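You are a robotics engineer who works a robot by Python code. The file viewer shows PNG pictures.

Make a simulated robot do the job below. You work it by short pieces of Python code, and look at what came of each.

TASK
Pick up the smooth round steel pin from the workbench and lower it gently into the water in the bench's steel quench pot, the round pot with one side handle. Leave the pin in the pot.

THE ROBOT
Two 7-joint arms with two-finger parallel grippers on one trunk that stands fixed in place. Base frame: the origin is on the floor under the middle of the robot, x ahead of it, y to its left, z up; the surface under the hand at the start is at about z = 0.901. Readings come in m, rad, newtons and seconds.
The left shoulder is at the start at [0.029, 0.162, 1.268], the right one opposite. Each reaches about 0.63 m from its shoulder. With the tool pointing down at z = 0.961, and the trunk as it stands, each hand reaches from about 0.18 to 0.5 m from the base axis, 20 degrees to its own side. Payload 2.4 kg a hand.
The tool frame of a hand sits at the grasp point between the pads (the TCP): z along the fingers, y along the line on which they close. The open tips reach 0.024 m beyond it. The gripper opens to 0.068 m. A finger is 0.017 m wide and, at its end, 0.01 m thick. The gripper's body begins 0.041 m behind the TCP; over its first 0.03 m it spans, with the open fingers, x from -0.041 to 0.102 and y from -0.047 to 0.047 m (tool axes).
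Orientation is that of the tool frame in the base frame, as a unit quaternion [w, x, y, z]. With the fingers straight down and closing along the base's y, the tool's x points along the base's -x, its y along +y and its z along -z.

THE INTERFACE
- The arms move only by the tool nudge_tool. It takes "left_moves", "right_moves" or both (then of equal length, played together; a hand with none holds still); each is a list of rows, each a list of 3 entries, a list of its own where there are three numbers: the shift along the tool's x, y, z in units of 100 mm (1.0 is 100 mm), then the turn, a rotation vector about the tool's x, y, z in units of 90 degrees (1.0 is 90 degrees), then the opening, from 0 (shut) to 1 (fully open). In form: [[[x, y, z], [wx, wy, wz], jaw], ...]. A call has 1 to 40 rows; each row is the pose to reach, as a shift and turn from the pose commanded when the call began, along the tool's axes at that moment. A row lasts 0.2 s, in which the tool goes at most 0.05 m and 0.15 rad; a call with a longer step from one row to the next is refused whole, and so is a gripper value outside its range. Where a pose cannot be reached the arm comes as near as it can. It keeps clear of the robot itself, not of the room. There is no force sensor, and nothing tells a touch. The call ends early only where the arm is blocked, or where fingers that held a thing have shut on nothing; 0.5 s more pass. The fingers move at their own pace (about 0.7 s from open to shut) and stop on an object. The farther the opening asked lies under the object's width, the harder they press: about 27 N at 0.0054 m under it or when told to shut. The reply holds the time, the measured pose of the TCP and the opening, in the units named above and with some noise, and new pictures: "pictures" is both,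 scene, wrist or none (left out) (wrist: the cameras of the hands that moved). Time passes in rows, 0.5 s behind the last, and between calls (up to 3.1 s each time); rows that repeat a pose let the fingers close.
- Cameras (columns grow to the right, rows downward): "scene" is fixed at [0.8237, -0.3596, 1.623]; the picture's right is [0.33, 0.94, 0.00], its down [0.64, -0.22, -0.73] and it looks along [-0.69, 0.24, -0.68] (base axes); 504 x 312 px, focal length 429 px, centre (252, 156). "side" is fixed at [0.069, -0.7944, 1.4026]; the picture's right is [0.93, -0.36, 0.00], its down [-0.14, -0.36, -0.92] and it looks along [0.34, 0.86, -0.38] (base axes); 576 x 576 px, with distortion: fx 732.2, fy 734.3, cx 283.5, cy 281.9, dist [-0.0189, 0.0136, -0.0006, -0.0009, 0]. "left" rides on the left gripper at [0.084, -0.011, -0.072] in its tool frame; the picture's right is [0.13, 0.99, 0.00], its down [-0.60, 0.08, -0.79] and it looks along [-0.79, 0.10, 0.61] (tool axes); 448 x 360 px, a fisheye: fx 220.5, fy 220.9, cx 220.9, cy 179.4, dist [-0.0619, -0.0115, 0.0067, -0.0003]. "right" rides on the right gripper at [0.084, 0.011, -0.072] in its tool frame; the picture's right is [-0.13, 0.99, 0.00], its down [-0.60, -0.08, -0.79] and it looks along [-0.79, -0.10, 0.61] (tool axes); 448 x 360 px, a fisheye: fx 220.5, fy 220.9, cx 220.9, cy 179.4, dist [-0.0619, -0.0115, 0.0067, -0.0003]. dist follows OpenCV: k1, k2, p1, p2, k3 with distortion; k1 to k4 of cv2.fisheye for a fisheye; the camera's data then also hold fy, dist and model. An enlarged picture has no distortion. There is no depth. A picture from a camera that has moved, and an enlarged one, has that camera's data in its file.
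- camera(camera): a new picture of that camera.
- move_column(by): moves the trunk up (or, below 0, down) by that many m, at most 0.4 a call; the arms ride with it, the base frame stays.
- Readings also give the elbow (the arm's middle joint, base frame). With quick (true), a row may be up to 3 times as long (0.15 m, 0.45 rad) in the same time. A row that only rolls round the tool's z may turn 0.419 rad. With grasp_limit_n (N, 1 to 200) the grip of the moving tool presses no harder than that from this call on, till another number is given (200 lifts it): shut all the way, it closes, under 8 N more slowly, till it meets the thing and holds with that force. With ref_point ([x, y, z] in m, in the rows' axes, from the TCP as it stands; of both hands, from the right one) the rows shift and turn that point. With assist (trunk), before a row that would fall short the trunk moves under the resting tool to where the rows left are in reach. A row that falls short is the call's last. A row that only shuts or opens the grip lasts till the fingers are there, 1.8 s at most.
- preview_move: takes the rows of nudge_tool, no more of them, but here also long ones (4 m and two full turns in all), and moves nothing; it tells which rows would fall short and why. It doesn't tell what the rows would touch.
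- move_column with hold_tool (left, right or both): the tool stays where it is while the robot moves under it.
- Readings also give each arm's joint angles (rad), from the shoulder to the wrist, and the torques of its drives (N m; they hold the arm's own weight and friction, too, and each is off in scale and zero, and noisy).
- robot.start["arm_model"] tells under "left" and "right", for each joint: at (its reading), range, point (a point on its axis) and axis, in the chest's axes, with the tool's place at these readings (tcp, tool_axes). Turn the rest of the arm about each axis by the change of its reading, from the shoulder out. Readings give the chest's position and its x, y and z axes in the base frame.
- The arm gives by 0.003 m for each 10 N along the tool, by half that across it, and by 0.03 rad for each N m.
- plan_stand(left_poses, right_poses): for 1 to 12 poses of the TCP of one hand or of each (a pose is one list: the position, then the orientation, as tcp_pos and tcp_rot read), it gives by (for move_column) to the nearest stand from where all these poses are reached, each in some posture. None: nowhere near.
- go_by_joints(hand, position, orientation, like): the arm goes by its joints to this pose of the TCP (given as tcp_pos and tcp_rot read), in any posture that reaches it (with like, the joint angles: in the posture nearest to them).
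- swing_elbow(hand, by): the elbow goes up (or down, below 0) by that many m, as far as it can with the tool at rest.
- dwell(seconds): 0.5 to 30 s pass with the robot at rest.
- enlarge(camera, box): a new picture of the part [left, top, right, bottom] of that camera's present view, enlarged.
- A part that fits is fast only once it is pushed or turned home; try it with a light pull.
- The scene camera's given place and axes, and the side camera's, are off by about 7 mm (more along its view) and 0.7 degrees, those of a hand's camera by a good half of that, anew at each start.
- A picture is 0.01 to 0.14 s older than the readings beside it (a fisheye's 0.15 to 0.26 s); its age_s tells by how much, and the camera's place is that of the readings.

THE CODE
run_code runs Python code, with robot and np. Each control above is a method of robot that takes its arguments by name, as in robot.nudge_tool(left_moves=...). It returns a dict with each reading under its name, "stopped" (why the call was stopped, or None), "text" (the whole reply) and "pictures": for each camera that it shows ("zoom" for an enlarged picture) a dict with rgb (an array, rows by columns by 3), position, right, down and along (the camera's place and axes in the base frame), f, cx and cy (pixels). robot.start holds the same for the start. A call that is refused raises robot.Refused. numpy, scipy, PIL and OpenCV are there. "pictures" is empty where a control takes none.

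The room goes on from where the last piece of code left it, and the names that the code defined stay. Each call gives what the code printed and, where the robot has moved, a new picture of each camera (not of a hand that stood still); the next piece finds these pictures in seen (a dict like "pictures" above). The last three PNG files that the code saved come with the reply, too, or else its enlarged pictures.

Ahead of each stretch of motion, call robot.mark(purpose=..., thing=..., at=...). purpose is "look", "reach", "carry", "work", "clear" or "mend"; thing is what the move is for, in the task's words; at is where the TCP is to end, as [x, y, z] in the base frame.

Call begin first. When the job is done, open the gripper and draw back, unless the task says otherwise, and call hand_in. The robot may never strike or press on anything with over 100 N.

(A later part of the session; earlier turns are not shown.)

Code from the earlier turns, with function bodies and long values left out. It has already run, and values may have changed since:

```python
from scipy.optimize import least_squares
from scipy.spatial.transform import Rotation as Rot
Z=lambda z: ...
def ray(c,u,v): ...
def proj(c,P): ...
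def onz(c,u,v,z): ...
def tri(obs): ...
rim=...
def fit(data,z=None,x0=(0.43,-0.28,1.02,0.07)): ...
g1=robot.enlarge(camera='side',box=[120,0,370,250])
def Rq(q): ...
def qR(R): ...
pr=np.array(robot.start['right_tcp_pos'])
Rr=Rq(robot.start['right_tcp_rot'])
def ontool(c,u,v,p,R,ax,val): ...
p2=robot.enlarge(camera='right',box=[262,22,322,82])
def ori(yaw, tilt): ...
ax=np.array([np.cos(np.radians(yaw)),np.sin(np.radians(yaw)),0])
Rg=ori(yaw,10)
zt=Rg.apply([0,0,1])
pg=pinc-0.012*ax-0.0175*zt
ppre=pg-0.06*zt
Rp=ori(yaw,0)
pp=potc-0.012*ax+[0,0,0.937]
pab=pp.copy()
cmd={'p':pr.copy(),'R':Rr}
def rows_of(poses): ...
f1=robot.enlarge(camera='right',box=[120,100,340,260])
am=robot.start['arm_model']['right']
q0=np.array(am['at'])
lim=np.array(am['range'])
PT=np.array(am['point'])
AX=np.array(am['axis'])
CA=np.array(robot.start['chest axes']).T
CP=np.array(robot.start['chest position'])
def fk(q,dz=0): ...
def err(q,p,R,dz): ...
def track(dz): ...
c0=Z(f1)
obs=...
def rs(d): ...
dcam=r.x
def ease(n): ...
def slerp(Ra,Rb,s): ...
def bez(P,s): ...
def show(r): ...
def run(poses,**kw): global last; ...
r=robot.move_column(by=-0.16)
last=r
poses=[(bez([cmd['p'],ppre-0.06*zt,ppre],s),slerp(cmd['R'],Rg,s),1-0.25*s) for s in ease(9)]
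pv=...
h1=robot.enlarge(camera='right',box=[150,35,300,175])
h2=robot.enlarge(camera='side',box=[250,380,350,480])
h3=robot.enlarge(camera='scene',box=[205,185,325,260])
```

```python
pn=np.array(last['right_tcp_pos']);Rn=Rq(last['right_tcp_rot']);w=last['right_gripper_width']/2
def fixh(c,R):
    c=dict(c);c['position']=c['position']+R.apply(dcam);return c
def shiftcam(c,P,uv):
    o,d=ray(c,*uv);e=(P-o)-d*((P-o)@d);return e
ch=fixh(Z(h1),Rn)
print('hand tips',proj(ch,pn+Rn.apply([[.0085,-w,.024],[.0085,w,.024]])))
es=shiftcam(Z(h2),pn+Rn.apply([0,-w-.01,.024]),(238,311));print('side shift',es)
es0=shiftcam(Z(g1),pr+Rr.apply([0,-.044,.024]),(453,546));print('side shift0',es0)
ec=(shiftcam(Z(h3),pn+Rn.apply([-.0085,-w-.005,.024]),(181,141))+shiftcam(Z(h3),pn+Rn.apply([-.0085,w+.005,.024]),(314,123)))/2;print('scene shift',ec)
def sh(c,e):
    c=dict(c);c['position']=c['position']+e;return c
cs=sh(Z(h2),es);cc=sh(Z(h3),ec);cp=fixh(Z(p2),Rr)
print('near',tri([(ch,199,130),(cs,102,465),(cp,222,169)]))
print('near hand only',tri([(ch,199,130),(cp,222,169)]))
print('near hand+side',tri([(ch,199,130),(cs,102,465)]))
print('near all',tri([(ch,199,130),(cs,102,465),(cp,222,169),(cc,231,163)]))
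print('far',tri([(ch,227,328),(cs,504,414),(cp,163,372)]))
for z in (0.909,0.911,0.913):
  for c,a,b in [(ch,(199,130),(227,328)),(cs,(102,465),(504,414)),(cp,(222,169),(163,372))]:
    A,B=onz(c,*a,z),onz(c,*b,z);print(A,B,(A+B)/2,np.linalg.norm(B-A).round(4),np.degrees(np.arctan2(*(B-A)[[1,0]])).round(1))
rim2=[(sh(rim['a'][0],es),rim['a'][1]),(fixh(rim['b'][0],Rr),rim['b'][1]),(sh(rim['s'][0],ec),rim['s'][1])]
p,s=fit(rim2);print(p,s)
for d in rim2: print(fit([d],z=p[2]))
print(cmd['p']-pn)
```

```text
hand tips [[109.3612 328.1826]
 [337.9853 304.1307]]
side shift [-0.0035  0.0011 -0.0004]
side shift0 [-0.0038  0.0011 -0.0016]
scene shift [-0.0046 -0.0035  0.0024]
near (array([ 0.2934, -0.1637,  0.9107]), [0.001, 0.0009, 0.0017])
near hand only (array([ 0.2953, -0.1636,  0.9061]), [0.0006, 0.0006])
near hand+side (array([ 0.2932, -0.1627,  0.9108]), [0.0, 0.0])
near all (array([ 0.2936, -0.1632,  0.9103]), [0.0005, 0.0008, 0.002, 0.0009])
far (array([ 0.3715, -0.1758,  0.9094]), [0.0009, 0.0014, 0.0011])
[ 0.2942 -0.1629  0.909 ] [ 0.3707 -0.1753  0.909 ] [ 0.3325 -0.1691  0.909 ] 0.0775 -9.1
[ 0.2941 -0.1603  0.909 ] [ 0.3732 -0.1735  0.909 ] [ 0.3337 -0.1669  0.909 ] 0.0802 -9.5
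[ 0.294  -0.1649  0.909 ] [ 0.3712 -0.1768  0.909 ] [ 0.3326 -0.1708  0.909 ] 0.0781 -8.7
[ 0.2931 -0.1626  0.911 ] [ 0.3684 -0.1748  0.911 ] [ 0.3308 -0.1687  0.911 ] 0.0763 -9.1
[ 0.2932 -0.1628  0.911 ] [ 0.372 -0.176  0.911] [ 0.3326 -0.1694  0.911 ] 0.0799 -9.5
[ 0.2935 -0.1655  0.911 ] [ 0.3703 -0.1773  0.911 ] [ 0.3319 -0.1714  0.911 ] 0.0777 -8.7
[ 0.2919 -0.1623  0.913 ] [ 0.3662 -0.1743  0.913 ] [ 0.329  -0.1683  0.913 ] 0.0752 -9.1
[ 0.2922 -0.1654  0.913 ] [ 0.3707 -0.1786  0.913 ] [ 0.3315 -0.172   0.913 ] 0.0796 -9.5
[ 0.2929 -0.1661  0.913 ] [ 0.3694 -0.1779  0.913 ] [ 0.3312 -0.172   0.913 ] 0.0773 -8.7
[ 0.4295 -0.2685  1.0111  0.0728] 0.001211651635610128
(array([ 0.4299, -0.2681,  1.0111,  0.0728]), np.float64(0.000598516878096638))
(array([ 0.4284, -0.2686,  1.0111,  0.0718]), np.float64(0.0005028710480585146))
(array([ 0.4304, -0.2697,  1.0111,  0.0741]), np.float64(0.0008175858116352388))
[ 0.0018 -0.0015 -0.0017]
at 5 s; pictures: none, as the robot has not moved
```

```python
pinc=np.array([0.333,-0.1693,0.9105])
pg=pinc-0.011*ax-0.018*zt;print(pg)
robot.mark(purpose='reach',thing='smooth round steel pin',at=[float(x) for x in pg])
p0=cmd['p'].copy()
poses=[(p0+(pg-p0)*s,Rg,0.75-0.2*s) for s in ease(6)]+[(pg,Rg,0.0)]
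r=run(poses)
k1=robot.enlarge(camera='side',box=[250,400,350,500])
k2=robot.enlarge(camera='right',box=[150,60,300,220])
```

```text
[ 0.319  -0.1671  0.9282]
{'stopped': None, 'clock': 7.5, 'right_tcp_pos': [0.3186, -0.1652, 0.9284], 'right_tcp_rot': [0.087, 0.077, 0.993, -0.009], 'right_gripper_width': 0.0173, 'right_joint angles': [-0.712, 2.347, 0.609, 2.285, 1.541, -0.955, 1.461], 'right_joint torques': [6.53, 1.35, 3.37, -0.48, -0.08, 0.03, 0.08], 'right_elbow': [0.1914, -0.3196, 1.2128], 'chest position': [0.0305, -0.0012, 1.108]}
at 8 s; pictures: scene, right, side, 028_zoom.png, 029_zoom.png
```

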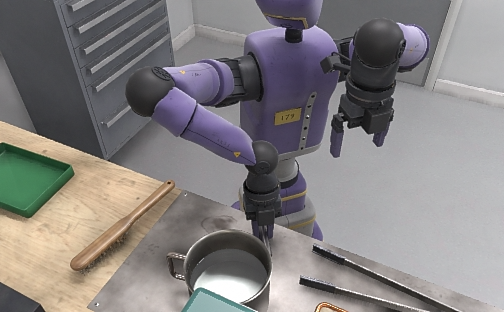

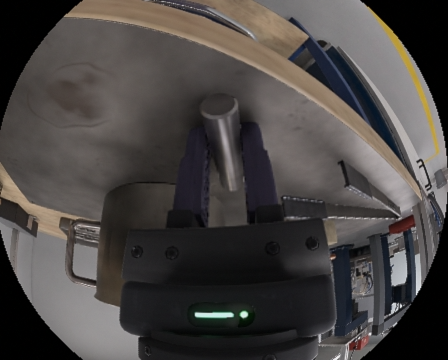

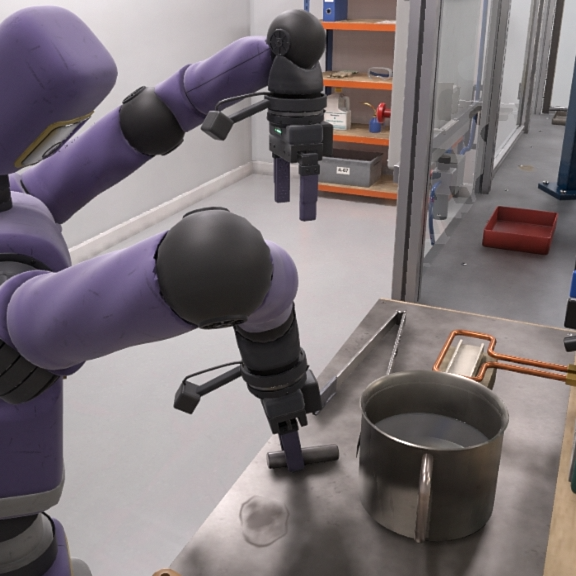

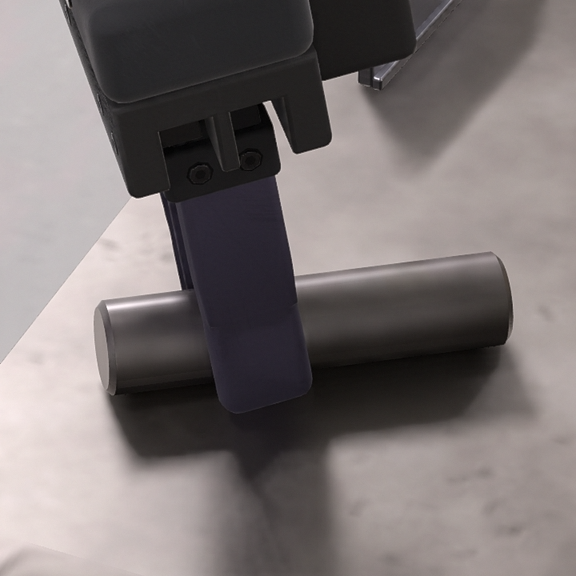

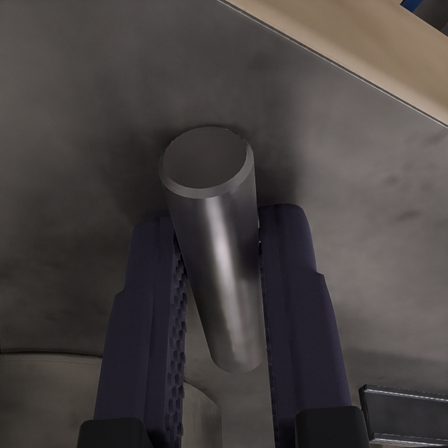

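```python
potc=np.array([0.430,-0.2688,0])
pp=potc-0.011*ax+[0,0,0.938];pab=pp.copy();pab[2]=1.06
p0=cmd['p'].copy()
ctrl=[p0,p0+[0,0,0.12],p0+[0,0,0.21],np.r_[pab[:2],1.14],pab]
poses=[(bez(ctrl,s),slerp(Rg,Rp,np.clip((s-0.1)/0.7,0,1)),0.0) for s in ease(16)]
for p,R,_ in poses: print(p,round(np.linalg.norm((p+0.052*ax-potc)[:2])-0.0735,3),round(p[2]-0.037-1.011,3))
pv=robot.preview_move(right_moves=rows_of(poses+[(pp,Rp,0),(pp-[0,0,.006],Rp,0)]));print(pv['text'])
if 'fall short' not in pv['text']:
    robot.mark(purpose='carry',thing='smooth round steel pin',at=[float(x) for x in pp])
    r=run(poses)
    k3=robot.enlarge(camera='side',box=[330,270,530,470])
    k4=robot.enlarge(camera='right',box=[150,60,300,220])
    k5=robot.enlarge(camera='scene',box=[130,180,340,312])
```

```text
[ 0.319  -0.1671  0.9336] 0.037 -0.114
[ 0.3191 -0.1671  0.9485] 0.037 -0.099
[ 0.3193 -0.1674  0.9708] 0.037 -0.077
[ 0.3204 -0.1684  0.998 ] 0.036 -0.05
[ 0.3232 -0.1712  1.0272] 0.032 -0.021
[ 0.3287 -0.1768  1.0554] 0.024 0.007
[ 0.3378 -0.1858  1.0798] 0.012 0.032
[ 0.3503 -0.1983  1.0982] -0.005 0.05
[ 0.3654 -0.2134  1.109 ] -0.024 0.061
[ 0.3814 -0.2293  1.112 ] -0.042 0.064
[ 0.396  -0.2439  1.1077] -0.049 0.06
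[ 0.4073 -0.2553  1.098 ] -0.044 0.05
[ 0.4146 -0.2626  1.0853] -0.037 0.037
[ 0.4181 -0.266   1.0728] -0.034 0.025
[ 0.4191 -0.267   1.0635] -0.033 0.016
[ 0.4191 -0.2671  1.06  ] -0.032 0.012
every row is in reach
{'stopped': None, 'clock': 11.7, 'right_tcp_pos': [0.4178, -0.2639, 1.0604], 'right_tcp_rot': [-0.001, 0.077, 0.997, -0.001], 'right_gripper_width': 0.0173, 'right_joint angles': [-0.696, 2.412, 0.757, 1.285, 2.154, -1.524, 0.463], 'right_joint torques': [9.26, 2.32, 3.87, -1.83, 0.04, 0.0, 0.04], 'right_elbow': [0.1946, -0.3107, 1.2256], 'chest position': [0.0322, -0.0021, 1.1072]}
at 12 s; pictures: scene, right, side, 033_zoom.png, 034_zoom.png, 035_zoom.png
```

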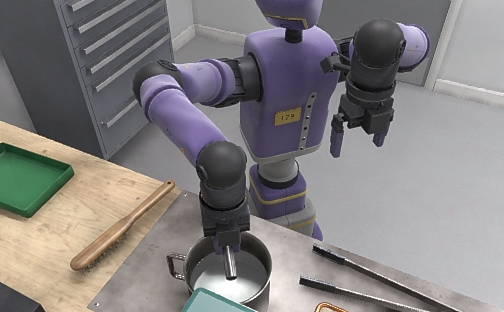

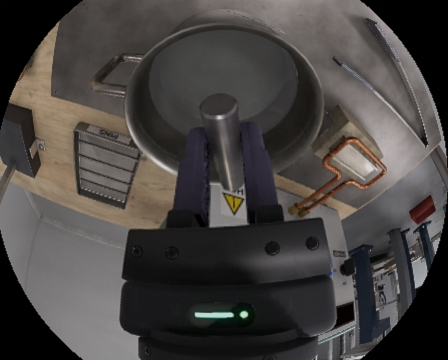

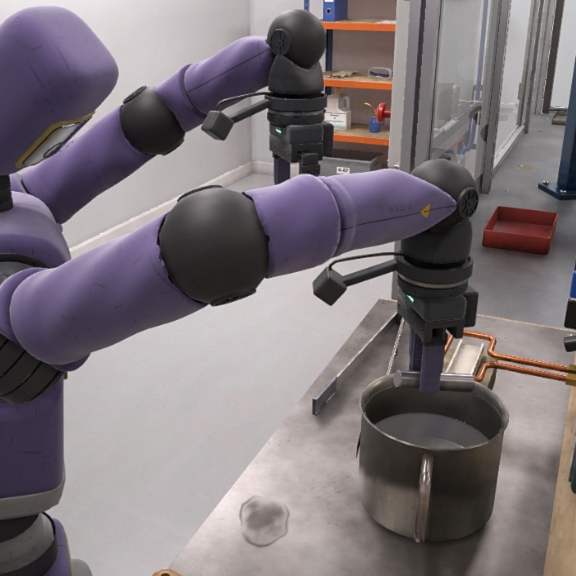

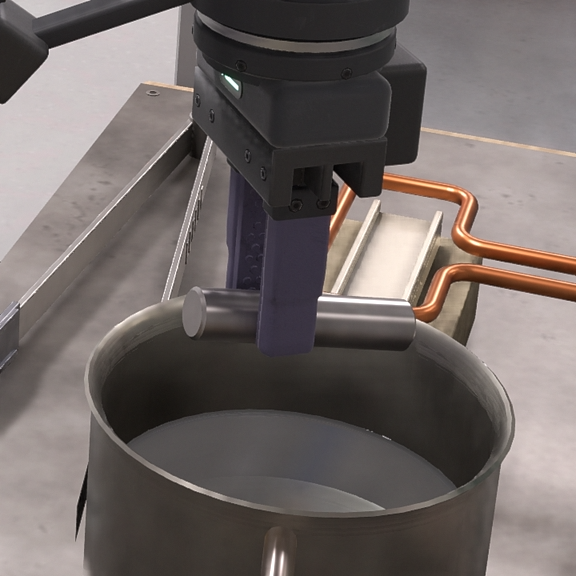

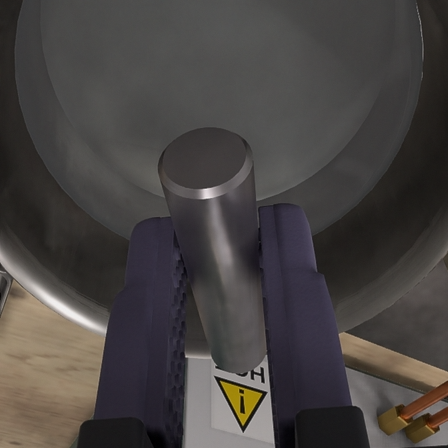

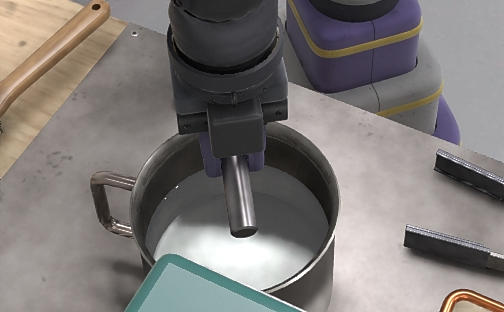

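```python
c=fixh(robot.camera(camera='right')['pictures']['right'],Rp)
pf,s=fit([(c,[(126,105),(135,68),(160,40),(190,27),(222,23),(260,29),(295,49),(318,78),(324,105),(315,138),(290,167),(160,165),(137,140)])],z=1.011)
print(pf,s)
if np.linalg.norm(pf[:2]-potc[:2])<0.006:
    pp[2]=0.939
    robot.mark(purpose='carry',thing='smooth round steel pin',at=[float(x) for x in pp])
    p0=cmd['p'].copy()
    t=np.linspace(0,1,19)[1:]; ss=6*t**2-8*t**3+3*t**4   # brisk above the water, slow at the floor
    r=run([(p0+(pp-p0)*s,Rp,0.0) for s in ss])
    k3=robot.enlarge(camera='side',box=[300,320,530,550])
    k4=robot.enlarge(camera='right',box=[150,60,300,220])
    k5=robot.enlarge(camera='scene',box=[130,180,340,312])
```

```text
[ 0.4282 -0.2678  1.011   0.07  ] 0.0009501754086982969
{'stopped': None, 'clock': 15.4, 'right_tcp_pos': [0.4168, -0.2659, 0.9417], 'right_tcp_rot': [0.002, 0.078, 0.997, -0.002], 'right_gripper_width': 0.0173, 'right_joint angles': [-0.92, 2.354, 0.681, 1.443, 2.033, -1.176, 0.548], 'right_joint torques': [6.95, 2.52, 3.46, -1.24, 0.13, 0.1, -0.01], 'right_elbow': [0.2084, -0.3195, 1.1805], 'chest position': [0.0296, -0.0012, 1.1082]}
at 15 s; pictures: scene, right, side, 039_zoom.png, 040_zoom.png, 041_zoom.png
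```

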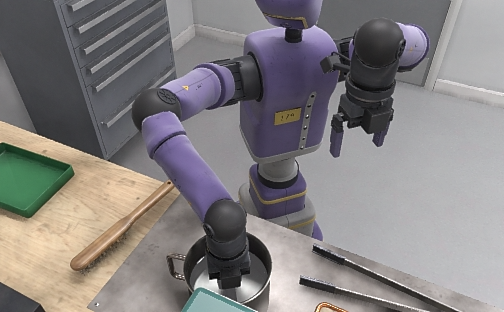

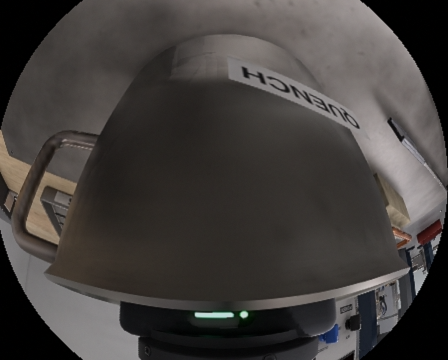

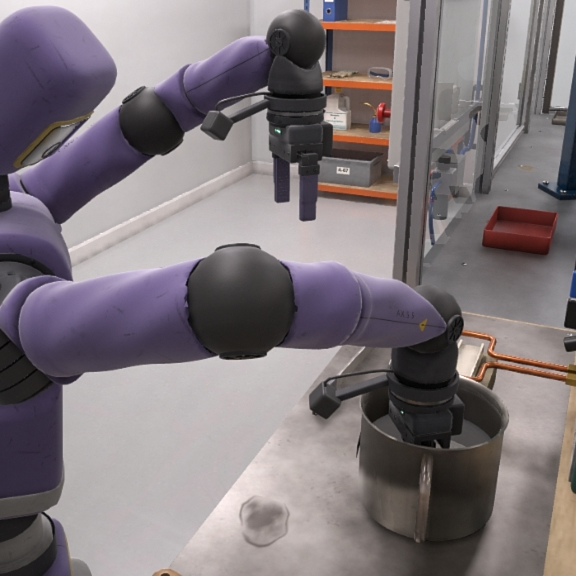

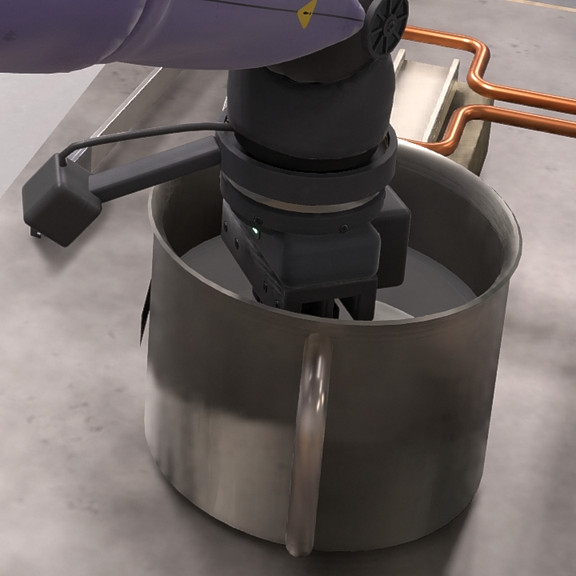

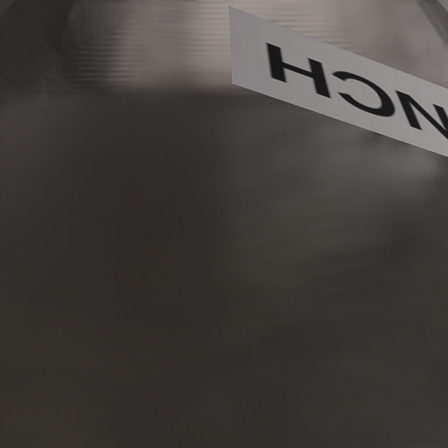

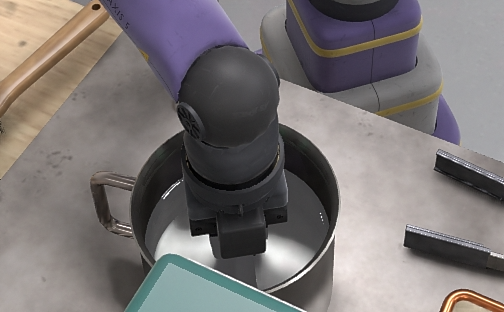

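```python
c=robot.camera(camera='right')['pictures']['right']
print(c['position']-Rp.apply([0.0852,0.0119,-0.0717]), c['along'], Rp.apply(Rr.inv().apply(robot.start['pictures']['right']['along'])))
k5=robot.enlarge(camera='scene',box=[190,255,274,307])
```

```text
[ 0.4179 -0.2651  0.9405] [ 0.7633 -0.2267 -0.605 ] [ 0.7613 -0.2236 -0.6085]
at 15 s; pictures: 044_zoom.png
```

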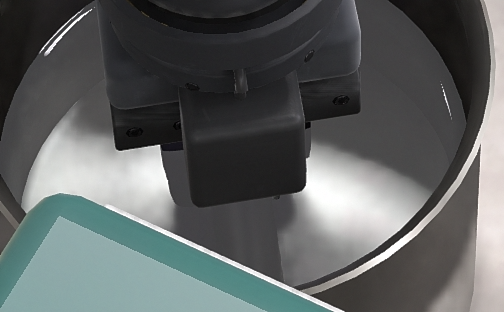

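```python
p0=cmd['p'].copy();pend=np.array([0.36,-0.275,1.14])
robot.mark(purpose='clear',thing='smooth round steel pin',at=[float(x) for x in pend])
ctrl=[p0,p0+[0,0,.06],p0+[0,0,.12],p0+[0,0,.16],p0+[0,0,.19],pend]
poses=[(p0,Rp,0.55)]+[(bez(ctrl,s),Rp,0.55) for s in ease(13)]
for p,_,_ in poses: print(p)
pv=robot.preview_move(right_moves=rows_of(poses));print(pv['text'])
if 'fall short' not in pv['text']:
    r=run(poses)
    k3=robot.enlarge(camera='side',box=[230,330,530,570])
    k4=robot.enlarge(camera='right',box=[140,30,300,190])
    k5=robot.enlarge(camera='scene',box=[150,200,330,312])
```

```text
[ 0.4191 -0.2671  0.939 ]
[ 0.4191 -0.2671  0.9441]
[ 0.4191 -0.2671  0.9581]
[ 0.4191 -0.2671  0.9791]
[ 0.4191 -0.2671  1.0048]
[ 0.4189 -0.2671  1.0324]
[ 0.4181 -0.2672  1.0593]
[ 0.4159 -0.2675  1.0835]
[ 0.4112 -0.2681  1.1035]
[ 0.4027 -0.2693  1.1187]
[ 0.3905 -0.2709  1.1293]
[ 0.3766 -0.2728  1.1357]
[ 0.3648 -0.2744  1.139 ]
[ 0.36  -0.275  1.14 ]
every row is in reach
{'stopped': None, 'clock': 19.0, 'right_tcp_pos': [0.3578, -0.2745, 1.1411], 'right_tcp_rot': [0.003, 0.078, 0.997, -0.002], 'right_gripper_width': 0.0371, 'right_joint angles': [-0.4, 2.299, 0.789, 1.424, 2.169, -1.777, 0.529], 'right_joint torques': [6.21, 4.16, 3.68, -1.69, 0.08, -0.05, 0.01], 'right_elbow': [0.1456, -0.3282, 1.25], 'chest position': [0.0299, -0.0014, 1.1079]}
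at 19 s; pictures: scene, right, side, 047_zoom.png, 048_zoom.png, 049_zoom.png
```

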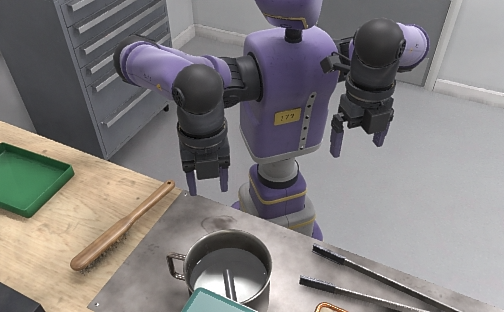

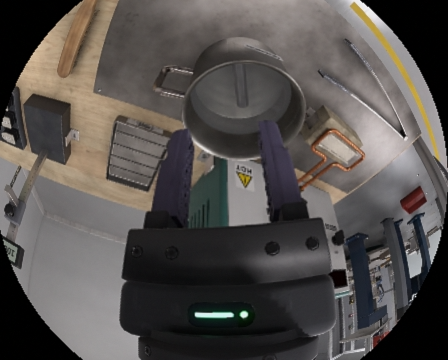

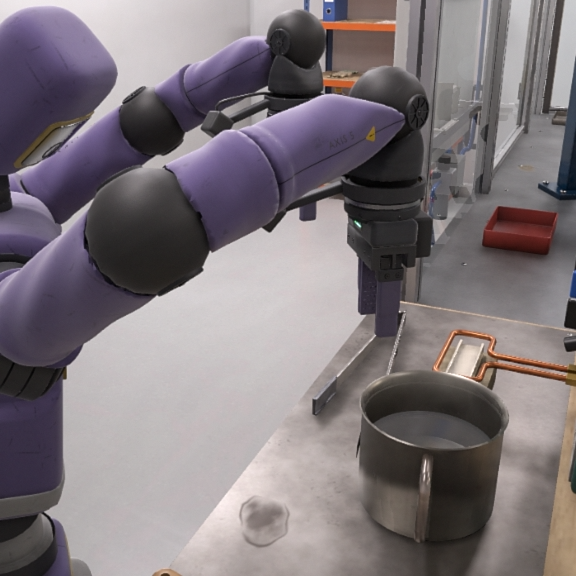

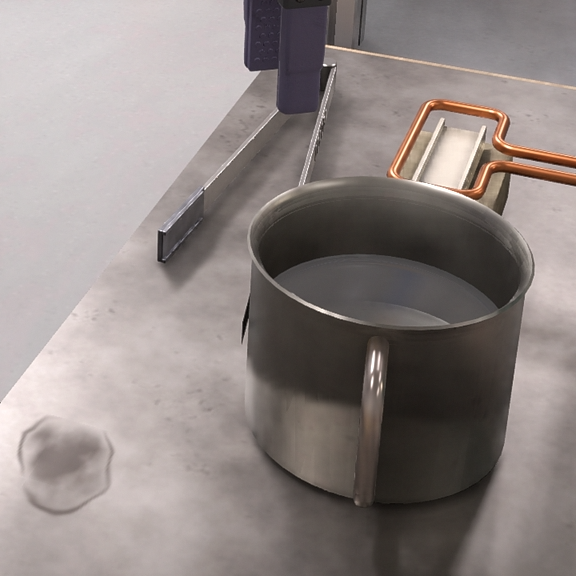

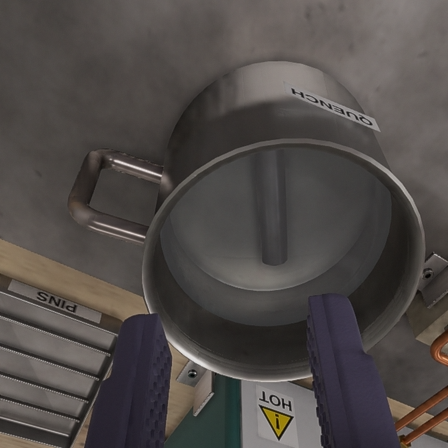

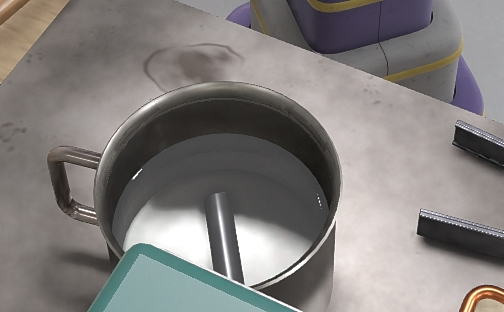

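Request:
hand_in()

```text
Handed in.
```

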